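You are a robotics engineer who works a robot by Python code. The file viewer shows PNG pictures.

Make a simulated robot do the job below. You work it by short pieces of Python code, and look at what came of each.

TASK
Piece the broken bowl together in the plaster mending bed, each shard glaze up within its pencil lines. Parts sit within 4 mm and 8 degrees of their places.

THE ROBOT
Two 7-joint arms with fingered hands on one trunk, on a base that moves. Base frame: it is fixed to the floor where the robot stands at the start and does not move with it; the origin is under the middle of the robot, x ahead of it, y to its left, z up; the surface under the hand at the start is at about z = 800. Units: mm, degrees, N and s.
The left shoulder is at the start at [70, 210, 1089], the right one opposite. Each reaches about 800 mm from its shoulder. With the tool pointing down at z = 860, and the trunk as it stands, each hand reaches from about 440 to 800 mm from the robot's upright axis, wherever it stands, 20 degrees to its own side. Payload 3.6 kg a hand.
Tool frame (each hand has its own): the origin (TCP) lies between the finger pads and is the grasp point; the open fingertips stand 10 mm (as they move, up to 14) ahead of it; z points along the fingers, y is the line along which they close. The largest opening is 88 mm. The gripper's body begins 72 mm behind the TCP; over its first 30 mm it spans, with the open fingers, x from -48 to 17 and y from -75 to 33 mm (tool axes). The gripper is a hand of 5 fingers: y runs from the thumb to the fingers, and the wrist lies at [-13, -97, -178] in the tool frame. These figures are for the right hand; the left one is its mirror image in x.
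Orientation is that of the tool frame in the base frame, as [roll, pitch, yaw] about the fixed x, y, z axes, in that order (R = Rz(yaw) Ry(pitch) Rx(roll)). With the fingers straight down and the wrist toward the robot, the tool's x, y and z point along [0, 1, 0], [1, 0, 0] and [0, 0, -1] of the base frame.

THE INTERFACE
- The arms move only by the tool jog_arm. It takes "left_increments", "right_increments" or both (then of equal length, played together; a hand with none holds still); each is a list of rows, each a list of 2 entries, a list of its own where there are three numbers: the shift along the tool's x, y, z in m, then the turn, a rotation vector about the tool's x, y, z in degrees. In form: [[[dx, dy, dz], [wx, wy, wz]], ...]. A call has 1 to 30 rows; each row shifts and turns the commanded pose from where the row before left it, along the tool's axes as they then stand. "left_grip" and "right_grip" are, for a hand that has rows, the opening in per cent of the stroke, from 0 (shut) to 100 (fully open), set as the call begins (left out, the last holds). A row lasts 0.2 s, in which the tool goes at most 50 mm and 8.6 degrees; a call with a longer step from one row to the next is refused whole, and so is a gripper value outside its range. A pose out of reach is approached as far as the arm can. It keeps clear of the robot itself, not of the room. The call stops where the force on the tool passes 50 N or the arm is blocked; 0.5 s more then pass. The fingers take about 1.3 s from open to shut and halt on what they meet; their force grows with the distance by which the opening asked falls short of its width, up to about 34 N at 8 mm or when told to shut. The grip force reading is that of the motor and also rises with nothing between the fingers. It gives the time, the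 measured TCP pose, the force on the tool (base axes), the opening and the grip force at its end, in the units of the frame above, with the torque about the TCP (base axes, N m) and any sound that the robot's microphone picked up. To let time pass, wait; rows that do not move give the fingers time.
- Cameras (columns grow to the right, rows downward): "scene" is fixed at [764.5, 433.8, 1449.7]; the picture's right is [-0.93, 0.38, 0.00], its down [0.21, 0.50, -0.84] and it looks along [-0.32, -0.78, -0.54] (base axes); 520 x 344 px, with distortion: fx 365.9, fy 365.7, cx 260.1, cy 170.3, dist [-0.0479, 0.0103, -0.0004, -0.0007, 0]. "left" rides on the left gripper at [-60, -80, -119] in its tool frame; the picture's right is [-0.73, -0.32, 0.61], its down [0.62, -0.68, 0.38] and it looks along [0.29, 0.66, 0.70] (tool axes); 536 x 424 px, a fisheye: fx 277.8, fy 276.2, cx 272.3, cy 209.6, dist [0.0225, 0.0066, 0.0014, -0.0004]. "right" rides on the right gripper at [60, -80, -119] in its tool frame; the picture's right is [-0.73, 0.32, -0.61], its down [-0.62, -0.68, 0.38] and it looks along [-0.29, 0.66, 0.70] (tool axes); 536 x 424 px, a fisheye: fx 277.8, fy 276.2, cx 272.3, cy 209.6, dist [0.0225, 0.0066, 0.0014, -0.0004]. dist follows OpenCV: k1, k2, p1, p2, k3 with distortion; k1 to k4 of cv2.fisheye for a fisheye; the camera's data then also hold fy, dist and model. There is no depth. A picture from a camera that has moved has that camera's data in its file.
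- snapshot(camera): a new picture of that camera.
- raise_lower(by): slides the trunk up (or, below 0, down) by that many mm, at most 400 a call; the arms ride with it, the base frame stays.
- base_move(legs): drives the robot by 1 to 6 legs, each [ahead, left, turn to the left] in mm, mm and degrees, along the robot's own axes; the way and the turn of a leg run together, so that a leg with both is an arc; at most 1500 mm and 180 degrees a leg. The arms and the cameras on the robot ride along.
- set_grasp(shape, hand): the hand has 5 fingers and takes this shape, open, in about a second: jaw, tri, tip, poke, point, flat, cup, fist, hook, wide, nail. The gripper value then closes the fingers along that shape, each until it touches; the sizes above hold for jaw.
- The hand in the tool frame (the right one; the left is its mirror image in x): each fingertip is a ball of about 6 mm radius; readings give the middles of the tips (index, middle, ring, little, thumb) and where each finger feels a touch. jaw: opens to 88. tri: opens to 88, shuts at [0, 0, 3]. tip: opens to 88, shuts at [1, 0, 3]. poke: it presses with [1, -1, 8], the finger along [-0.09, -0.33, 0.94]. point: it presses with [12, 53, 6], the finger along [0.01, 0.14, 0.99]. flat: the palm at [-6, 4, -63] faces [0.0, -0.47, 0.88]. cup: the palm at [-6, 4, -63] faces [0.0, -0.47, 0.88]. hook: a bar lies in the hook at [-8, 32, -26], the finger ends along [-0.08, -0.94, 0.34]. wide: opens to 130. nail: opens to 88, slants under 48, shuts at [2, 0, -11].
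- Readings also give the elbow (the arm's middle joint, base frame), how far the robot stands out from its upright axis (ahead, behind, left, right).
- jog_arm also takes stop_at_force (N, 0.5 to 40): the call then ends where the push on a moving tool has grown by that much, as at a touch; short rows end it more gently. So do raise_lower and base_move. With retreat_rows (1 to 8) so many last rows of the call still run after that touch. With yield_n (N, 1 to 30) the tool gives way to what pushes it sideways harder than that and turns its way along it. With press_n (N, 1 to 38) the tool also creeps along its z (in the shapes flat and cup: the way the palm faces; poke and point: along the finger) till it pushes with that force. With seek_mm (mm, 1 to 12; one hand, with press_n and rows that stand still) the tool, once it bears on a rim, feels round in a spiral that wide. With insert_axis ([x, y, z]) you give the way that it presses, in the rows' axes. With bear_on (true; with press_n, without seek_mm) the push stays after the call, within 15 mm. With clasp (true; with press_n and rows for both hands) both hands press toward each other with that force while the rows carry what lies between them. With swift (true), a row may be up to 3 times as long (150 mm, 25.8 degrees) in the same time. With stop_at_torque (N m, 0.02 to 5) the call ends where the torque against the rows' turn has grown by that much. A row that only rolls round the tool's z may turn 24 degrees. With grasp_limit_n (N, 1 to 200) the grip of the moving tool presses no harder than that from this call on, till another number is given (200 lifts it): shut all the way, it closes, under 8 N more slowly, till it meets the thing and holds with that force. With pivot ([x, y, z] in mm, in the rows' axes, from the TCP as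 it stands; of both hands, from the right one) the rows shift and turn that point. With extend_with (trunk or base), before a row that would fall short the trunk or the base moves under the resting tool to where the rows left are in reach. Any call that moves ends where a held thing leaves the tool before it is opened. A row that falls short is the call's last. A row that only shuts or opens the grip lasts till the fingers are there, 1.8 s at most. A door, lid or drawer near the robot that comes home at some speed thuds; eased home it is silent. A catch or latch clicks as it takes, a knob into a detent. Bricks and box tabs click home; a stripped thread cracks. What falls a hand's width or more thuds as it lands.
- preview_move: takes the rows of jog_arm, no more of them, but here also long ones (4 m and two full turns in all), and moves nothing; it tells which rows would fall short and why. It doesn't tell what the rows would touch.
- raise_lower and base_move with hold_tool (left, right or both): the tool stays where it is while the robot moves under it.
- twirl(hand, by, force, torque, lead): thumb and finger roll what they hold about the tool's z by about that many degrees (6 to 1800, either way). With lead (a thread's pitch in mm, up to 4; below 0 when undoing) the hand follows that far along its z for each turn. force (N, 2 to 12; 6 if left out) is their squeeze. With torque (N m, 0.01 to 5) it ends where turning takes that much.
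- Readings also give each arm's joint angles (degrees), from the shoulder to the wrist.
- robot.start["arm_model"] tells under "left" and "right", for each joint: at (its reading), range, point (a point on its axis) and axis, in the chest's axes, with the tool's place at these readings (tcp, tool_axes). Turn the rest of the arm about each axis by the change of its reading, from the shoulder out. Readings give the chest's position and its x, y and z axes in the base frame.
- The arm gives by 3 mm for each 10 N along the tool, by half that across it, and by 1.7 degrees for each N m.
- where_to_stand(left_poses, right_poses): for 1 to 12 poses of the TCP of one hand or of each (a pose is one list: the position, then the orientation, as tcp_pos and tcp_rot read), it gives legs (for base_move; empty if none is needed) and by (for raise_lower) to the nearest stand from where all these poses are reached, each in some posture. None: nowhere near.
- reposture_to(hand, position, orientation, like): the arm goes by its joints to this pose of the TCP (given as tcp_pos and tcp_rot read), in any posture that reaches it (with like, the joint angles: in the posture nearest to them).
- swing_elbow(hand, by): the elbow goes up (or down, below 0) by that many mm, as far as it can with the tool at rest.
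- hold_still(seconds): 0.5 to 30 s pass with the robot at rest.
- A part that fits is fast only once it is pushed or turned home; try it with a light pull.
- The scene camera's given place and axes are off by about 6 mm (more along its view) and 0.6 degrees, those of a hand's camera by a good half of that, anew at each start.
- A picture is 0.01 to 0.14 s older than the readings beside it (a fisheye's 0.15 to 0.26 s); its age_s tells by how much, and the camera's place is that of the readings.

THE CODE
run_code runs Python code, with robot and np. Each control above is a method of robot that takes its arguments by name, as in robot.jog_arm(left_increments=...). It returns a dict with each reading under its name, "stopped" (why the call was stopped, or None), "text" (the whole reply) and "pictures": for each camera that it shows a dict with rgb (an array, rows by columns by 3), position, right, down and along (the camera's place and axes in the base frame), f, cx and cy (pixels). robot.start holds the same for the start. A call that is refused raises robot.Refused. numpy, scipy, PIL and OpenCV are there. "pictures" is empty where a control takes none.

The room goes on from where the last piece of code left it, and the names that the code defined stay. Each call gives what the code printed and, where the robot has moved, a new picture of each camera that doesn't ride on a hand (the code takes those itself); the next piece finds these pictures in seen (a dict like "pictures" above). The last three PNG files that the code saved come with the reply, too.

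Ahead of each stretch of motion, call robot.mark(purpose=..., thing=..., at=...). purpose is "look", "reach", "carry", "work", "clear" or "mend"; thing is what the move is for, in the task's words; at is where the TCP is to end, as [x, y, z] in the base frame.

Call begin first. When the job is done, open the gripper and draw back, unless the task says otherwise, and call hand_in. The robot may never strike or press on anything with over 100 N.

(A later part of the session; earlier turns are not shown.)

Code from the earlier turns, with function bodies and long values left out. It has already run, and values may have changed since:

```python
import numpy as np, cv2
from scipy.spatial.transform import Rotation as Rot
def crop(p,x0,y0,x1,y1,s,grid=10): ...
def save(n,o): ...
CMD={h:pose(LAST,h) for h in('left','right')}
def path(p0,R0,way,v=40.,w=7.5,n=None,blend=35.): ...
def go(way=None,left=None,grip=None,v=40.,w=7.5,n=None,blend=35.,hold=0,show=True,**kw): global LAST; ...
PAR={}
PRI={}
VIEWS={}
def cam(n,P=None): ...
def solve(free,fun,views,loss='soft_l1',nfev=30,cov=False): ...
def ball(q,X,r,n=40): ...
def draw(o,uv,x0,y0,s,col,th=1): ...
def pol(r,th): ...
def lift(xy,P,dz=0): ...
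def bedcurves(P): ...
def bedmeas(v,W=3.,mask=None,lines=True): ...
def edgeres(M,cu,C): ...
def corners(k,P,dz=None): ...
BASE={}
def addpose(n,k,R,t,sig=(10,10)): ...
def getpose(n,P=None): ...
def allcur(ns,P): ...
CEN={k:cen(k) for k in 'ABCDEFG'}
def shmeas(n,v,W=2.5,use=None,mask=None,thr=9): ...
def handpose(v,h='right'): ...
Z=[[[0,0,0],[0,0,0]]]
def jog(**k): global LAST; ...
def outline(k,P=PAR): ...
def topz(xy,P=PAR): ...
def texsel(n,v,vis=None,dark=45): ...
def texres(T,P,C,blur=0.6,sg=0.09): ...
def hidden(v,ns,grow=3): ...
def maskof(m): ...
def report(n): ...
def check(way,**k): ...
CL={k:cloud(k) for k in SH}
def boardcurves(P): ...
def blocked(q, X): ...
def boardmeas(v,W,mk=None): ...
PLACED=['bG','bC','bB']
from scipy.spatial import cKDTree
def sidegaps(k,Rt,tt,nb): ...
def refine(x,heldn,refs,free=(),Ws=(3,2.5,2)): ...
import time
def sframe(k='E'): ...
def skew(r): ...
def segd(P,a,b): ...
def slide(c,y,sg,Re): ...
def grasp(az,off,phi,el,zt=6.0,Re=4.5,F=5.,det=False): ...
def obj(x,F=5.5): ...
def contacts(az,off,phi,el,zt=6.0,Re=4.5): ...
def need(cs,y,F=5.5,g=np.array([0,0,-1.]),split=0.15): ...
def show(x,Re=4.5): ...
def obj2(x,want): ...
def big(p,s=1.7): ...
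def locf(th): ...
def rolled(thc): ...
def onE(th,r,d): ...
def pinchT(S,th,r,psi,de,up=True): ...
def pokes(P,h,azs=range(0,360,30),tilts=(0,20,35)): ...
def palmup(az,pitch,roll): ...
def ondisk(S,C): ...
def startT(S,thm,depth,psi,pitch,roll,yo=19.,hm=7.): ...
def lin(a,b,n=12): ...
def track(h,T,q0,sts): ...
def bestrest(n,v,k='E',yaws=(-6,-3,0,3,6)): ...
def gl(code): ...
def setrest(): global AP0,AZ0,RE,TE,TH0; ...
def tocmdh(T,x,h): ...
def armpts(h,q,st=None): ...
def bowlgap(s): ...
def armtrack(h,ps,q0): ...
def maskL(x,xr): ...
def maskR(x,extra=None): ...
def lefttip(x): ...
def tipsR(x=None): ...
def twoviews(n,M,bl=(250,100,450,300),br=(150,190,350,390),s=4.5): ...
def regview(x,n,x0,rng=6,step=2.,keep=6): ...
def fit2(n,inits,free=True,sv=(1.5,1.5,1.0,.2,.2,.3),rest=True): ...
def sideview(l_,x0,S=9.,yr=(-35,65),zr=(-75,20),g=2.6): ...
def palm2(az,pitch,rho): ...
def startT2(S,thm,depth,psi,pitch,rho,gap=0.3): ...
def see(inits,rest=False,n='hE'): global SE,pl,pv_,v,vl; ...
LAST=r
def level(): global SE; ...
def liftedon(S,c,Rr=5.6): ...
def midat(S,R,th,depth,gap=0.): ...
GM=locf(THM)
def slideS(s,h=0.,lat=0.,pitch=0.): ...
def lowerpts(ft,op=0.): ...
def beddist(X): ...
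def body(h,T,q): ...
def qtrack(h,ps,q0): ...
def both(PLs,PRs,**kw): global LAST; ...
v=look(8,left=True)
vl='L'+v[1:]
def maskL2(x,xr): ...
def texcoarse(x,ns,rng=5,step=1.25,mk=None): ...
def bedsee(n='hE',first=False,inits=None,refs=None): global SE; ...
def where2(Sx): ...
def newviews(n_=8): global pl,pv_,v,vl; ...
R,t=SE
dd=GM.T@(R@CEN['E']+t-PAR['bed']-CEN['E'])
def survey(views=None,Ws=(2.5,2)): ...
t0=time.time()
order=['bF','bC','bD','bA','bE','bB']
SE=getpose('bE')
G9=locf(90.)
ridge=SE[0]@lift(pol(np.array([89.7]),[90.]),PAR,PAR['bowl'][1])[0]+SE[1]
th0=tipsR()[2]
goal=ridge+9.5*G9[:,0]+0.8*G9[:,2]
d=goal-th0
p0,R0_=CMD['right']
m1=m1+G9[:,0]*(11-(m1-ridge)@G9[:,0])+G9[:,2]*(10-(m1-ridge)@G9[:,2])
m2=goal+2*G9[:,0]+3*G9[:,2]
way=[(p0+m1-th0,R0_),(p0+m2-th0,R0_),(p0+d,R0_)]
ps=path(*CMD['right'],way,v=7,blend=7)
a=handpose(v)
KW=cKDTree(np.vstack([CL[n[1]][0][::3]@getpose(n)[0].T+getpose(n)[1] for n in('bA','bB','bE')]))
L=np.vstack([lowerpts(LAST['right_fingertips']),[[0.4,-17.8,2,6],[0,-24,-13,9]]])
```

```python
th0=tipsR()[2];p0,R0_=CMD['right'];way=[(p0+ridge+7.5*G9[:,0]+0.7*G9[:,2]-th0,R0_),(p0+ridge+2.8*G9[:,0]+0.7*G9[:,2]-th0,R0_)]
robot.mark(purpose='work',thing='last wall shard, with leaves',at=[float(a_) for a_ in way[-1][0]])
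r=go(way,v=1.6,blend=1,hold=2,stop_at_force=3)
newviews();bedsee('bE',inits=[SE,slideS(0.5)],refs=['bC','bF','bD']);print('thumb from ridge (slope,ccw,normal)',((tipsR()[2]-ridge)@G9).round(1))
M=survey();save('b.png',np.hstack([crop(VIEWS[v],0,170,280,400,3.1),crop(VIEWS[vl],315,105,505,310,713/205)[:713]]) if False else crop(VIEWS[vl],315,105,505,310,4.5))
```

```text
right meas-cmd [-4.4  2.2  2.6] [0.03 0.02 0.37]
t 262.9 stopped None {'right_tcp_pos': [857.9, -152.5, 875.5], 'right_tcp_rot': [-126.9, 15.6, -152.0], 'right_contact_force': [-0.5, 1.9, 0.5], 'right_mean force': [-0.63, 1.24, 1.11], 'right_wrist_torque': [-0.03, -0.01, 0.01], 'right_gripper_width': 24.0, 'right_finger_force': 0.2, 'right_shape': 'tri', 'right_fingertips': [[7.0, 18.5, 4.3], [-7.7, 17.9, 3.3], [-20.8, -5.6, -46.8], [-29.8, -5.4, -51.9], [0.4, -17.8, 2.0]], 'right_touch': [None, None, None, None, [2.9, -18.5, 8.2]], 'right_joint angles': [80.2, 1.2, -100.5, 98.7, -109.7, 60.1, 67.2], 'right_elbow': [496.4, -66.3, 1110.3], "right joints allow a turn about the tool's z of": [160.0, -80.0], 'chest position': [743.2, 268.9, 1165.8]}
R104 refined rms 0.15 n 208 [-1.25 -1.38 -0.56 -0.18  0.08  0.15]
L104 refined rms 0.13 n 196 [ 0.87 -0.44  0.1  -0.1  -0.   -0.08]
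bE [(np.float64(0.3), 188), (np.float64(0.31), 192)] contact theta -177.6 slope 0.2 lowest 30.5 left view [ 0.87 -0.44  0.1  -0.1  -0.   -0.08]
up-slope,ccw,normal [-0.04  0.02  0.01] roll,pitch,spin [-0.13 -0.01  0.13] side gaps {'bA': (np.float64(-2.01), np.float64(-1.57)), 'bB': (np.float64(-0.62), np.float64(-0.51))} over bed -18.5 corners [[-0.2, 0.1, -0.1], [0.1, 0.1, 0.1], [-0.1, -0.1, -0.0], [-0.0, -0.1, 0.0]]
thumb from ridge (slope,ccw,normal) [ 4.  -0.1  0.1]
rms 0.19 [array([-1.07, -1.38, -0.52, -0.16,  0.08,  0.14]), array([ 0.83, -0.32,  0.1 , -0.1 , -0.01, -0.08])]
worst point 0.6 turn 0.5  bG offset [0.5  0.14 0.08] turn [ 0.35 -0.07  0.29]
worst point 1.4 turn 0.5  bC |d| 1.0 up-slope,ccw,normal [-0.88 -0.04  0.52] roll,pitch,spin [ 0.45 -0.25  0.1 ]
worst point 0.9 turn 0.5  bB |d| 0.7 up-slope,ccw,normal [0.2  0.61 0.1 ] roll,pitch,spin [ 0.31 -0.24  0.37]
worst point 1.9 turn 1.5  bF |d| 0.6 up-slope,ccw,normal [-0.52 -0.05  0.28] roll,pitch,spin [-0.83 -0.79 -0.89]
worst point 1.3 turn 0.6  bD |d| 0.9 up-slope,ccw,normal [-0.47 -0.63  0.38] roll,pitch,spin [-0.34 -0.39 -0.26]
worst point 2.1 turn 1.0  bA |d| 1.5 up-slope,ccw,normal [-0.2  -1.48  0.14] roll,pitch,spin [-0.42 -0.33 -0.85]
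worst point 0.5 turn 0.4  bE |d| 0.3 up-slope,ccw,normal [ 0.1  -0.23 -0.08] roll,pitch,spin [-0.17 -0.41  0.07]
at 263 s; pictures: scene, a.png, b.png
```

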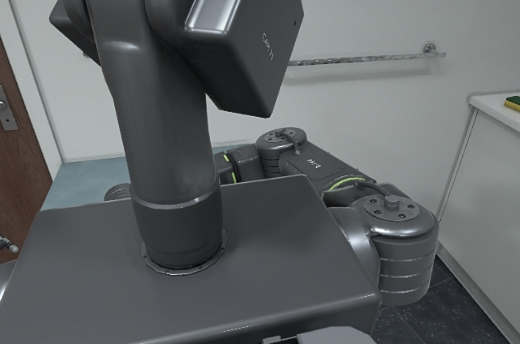

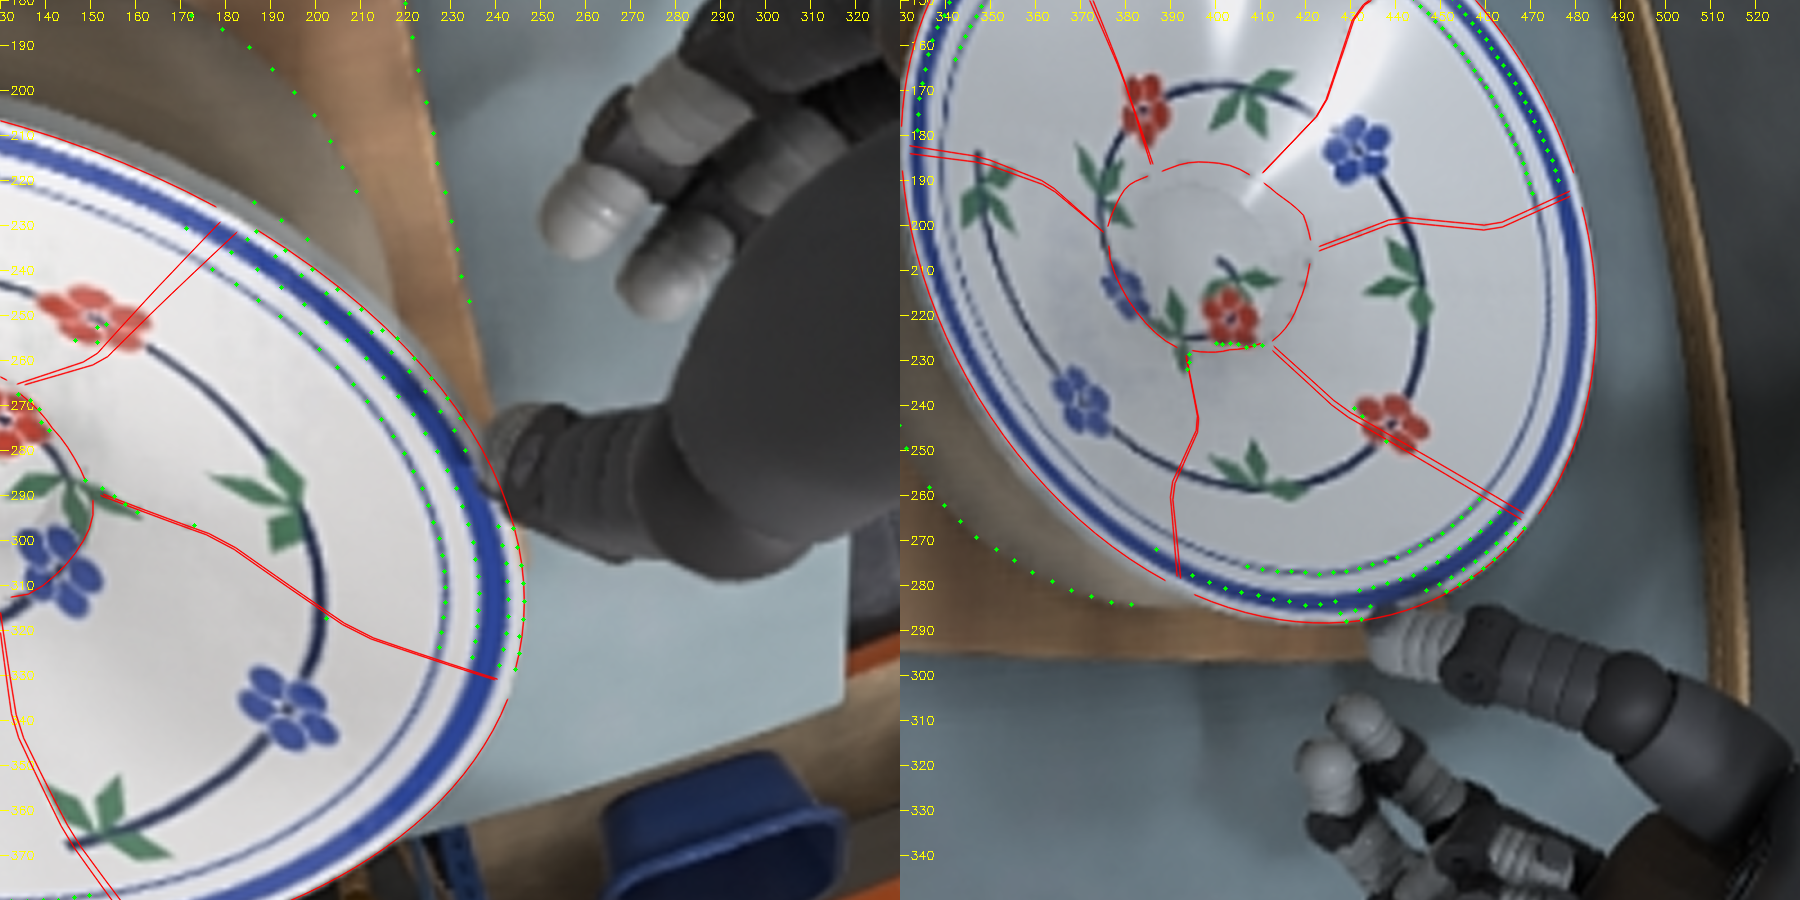

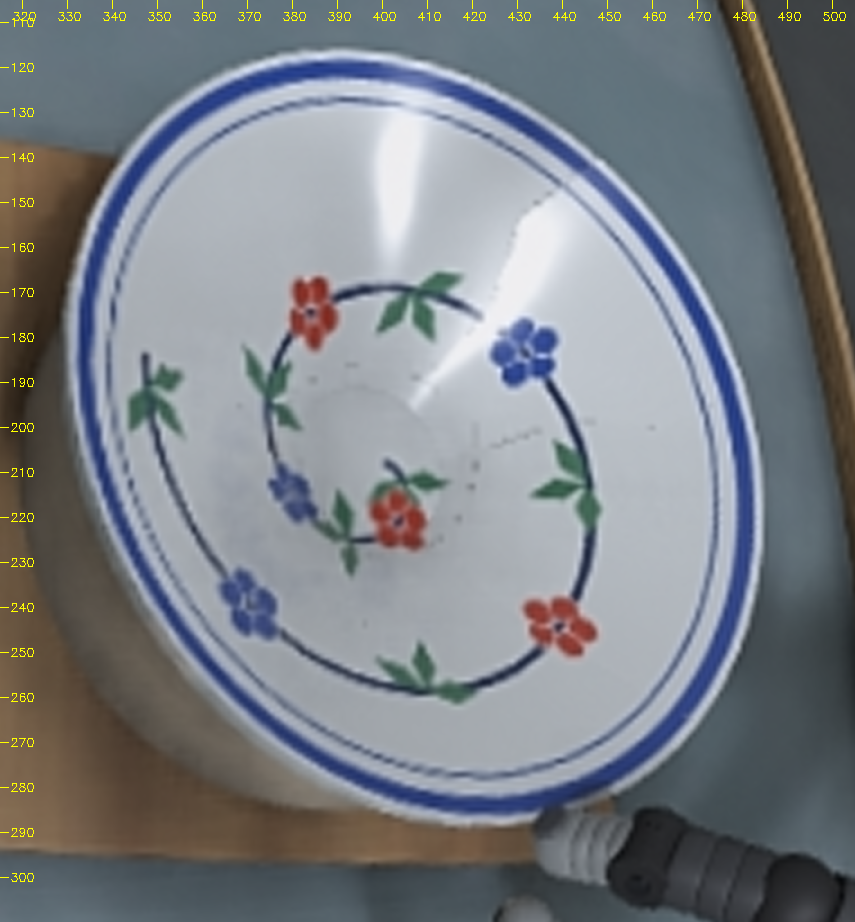

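```python
p0,R0_=CMD['right'];way=[(p0+14*G9[:,0],R0_),(p0+[-45,62,75],R0_)]
if check(way,v=22,blend=12):
    robot.mark(purpose='clear',thing='mended bowl',at=[float(a_) for a_ in way[-1][0]])
    r=go(way,v=22,blend=12,grip=100,hold=1)
    LAST=robot.set_grasp(shape='jaw',hand='left');print({k:LAST[k] for k in('left_tcp_pos','left_gripper_width','right_tcp_pos','right_gripper_width','left_contact_force','right_contact_force')},LAST['stopped'])
    newviews(10);save('a.png',np.hstack([big(VIEWS[v]),big(VIEWS[vl])]))
```

```text
every row is in reach
right meas-cmd [-4.1  2.   0.9] [ 0.16 -0.02  0.2 ]
t 264.9 stopped None {'right_tcp_pos': [813.2, -90.7, 948.8], 'right_tcp_rot': [-127.0, 15.7, -152.2], 'right_contact_force': [-0.6, -0.7, -0.1], 'right_wrist_torque': [-0.01, -0.02, 0.01], 'right_gripper_width': 87.9, 'right_finger_force': 0.1, 'right_shape': 'tri', 'right_fingertips': [[7.5, 49.2, 2.2], [-7.7, 49.1, 3.1], [-20.8, -5.6, -46.8], [-29.8, -5.4, -51.9], [-0.8, -50.2, 0.6]], 'right_joint angles': [87.1, 10.6, -94.7, 121.3, -107.2, 68.0, 78.7], 'right_elbow': [444.5, -63.7, 1147.7], "right joints allow a turn about the tool's z of": [160.0, -70.0], 'chest position': [743.0, 268.6, 1165.8]}
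{'left_tcp_pos': [1012.0, -201.6, 945.6], 'left_gripper_width': 78.9, 'right_tcp_pos': [813.2, -90.5, 948.9], 'right_gripper_width': 87.9, 'left_contact_force': [-0.7, -0.7, 0.0], 'right_contact_force': [0.9, -1.0, 0.3]} None
at 278 s; pictures: scene, a.png
```

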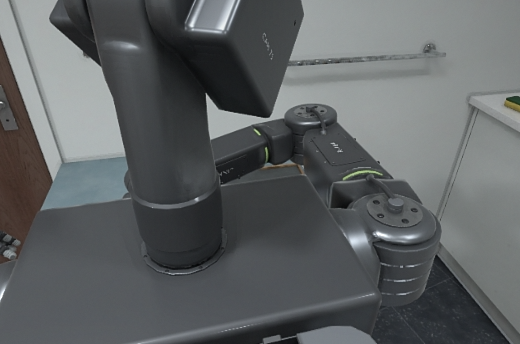

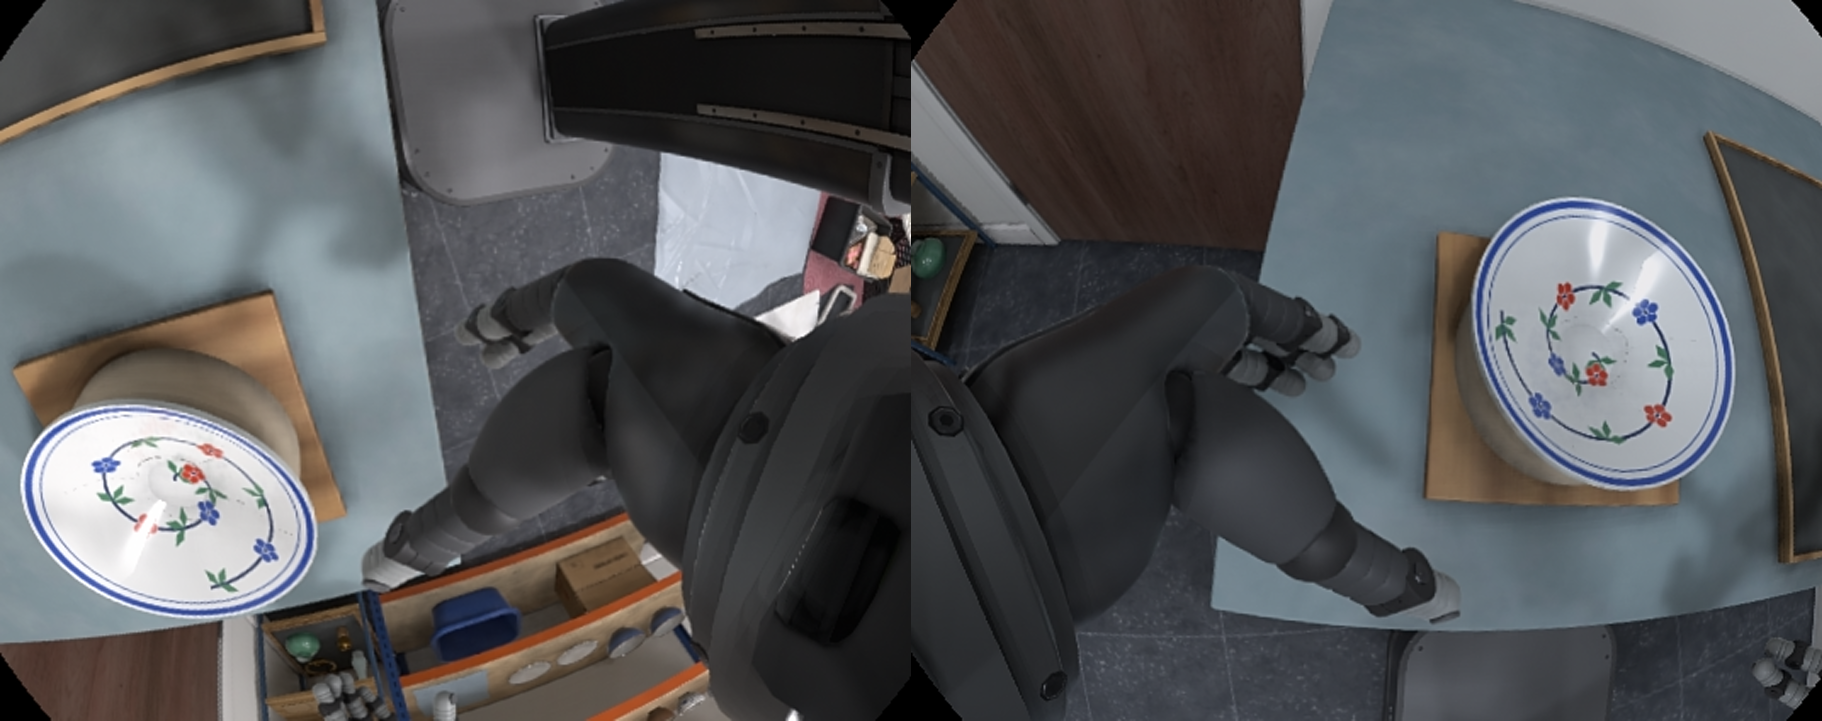

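```python
for x in(v,vl):
    VIEWS[x]['hm']=np.zeros((424,536),bool);PRI['v_'+x]=(PAR['v_'+x].copy(),np.array([3,3,2,.3,.3,.4]));texcoarse(x,PLACED,rng=4);refine(x,None,PLACED[1:],Ws=(4,3,2))
M=survey(Ws=(2.5,2,2))
save('a.png',np.hstack([crop(VIEWS[v],0,200,200,380,4.5),crop(VIEWS[vl],312,110,502,290,4.5)]))
```

```text
R105 refined rms 0.16 n 286 [-1.69  0.48 -0.68 -0.2   0.06  0.04]
L105 refined rms 0.15 n 354 [ 0.73  0.05  0.36 -0.03 -0.02 -0.09]
rms 0.2 [array([-1.76,  0.26, -0.6 , -0.17,  0.03,  0.04]), array([ 0.67, -0.02,  0.3 , -0.03, -0.01, -0.04])]
worst point 0.7 turn 0.4  bG offset [0.53 0.12 0.37] turn [ 0.38 -0.11  0.06]
worst point 1.3 turn 0.6  bC |d| 0.9 up-slope,ccw,normal [-0.75 -0.14  0.45] roll,pitch,spin [ 0.41 -0.46 -0.02]
worst point 0.4 turn 0.3  bB |d| 0.3 up-slope,ccw,normal [0.19 0.21 0.15] roll,pitch,spin [ 0.11 -0.23  0.12]
worst point 1.7 turn 1.3  bF |d| 0.5 up-slope,ccw,normal [-0.34 -0.05  0.41] roll,pitch,spin [-0.78 -0.8  -0.69]
worst point 1.3 turn 0.5  bD |d| 1.0 up-slope,ccw,normal [-0.42 -0.79  0.52] roll,pitch,spin [-0.03 -0.47 -0.12]
worst point 2.0 turn 1.1  bA |d| 1.2 up-slope,ccw,normal [-0.31 -1.2   0.12] roll,pitch,spin [-0.25 -0.63 -0.92]
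worst point 0.9 turn 0.7  bE |d| 0.5 up-slope,ccw,normal [-0.12 -0.51 -0.12] roll,pitch,spin [-0.34 -0.66  0.02]
at 278 s; pictures: a.png
```

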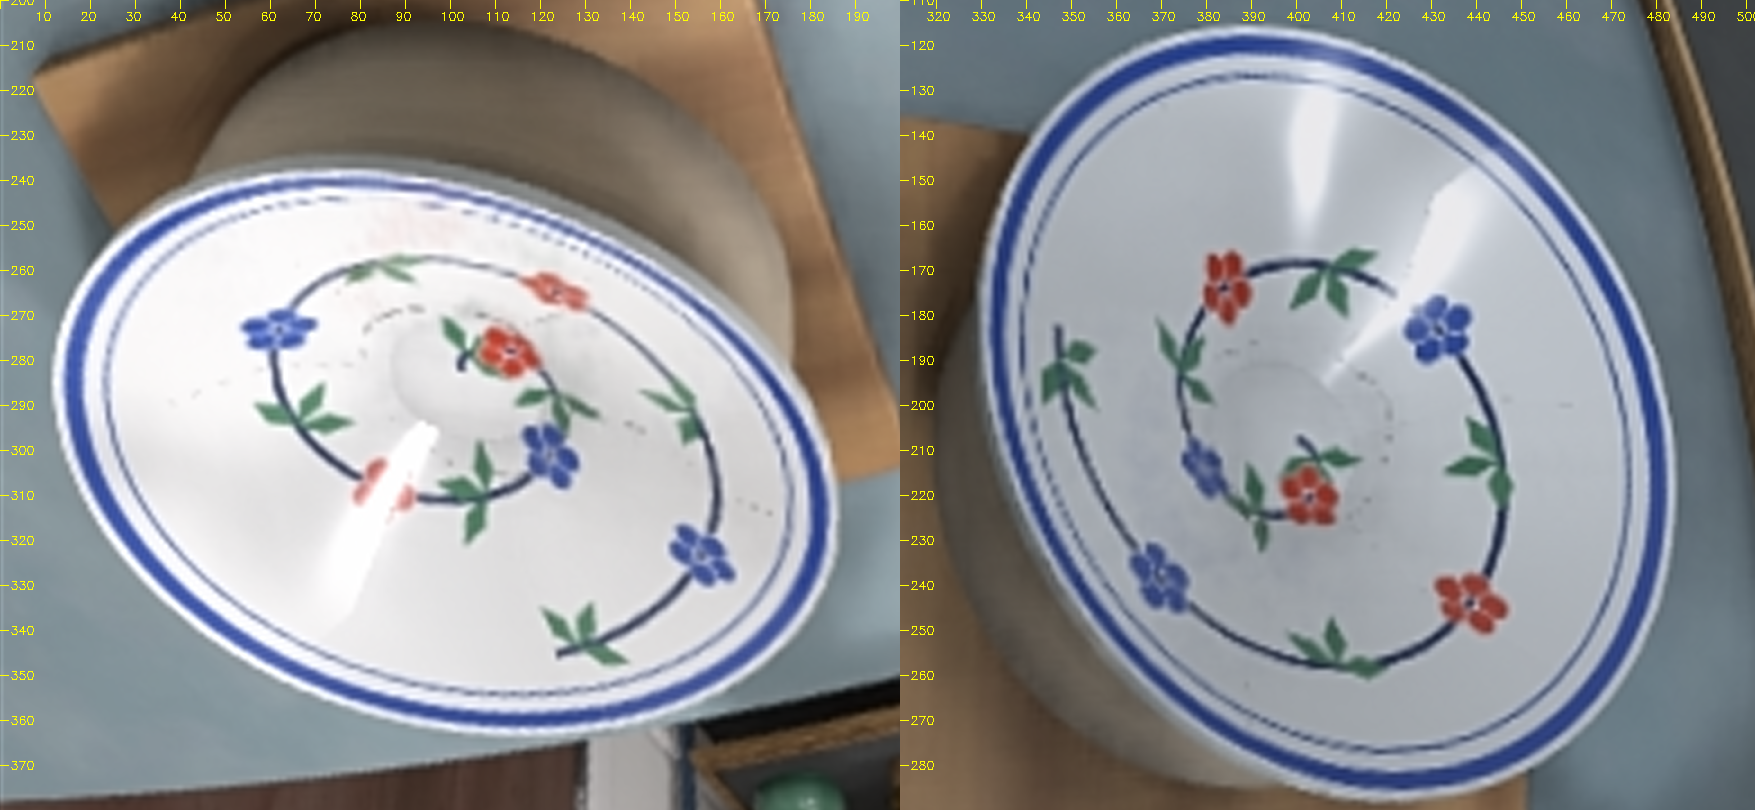

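Request:
hand_in()

```text
Handed in.
```

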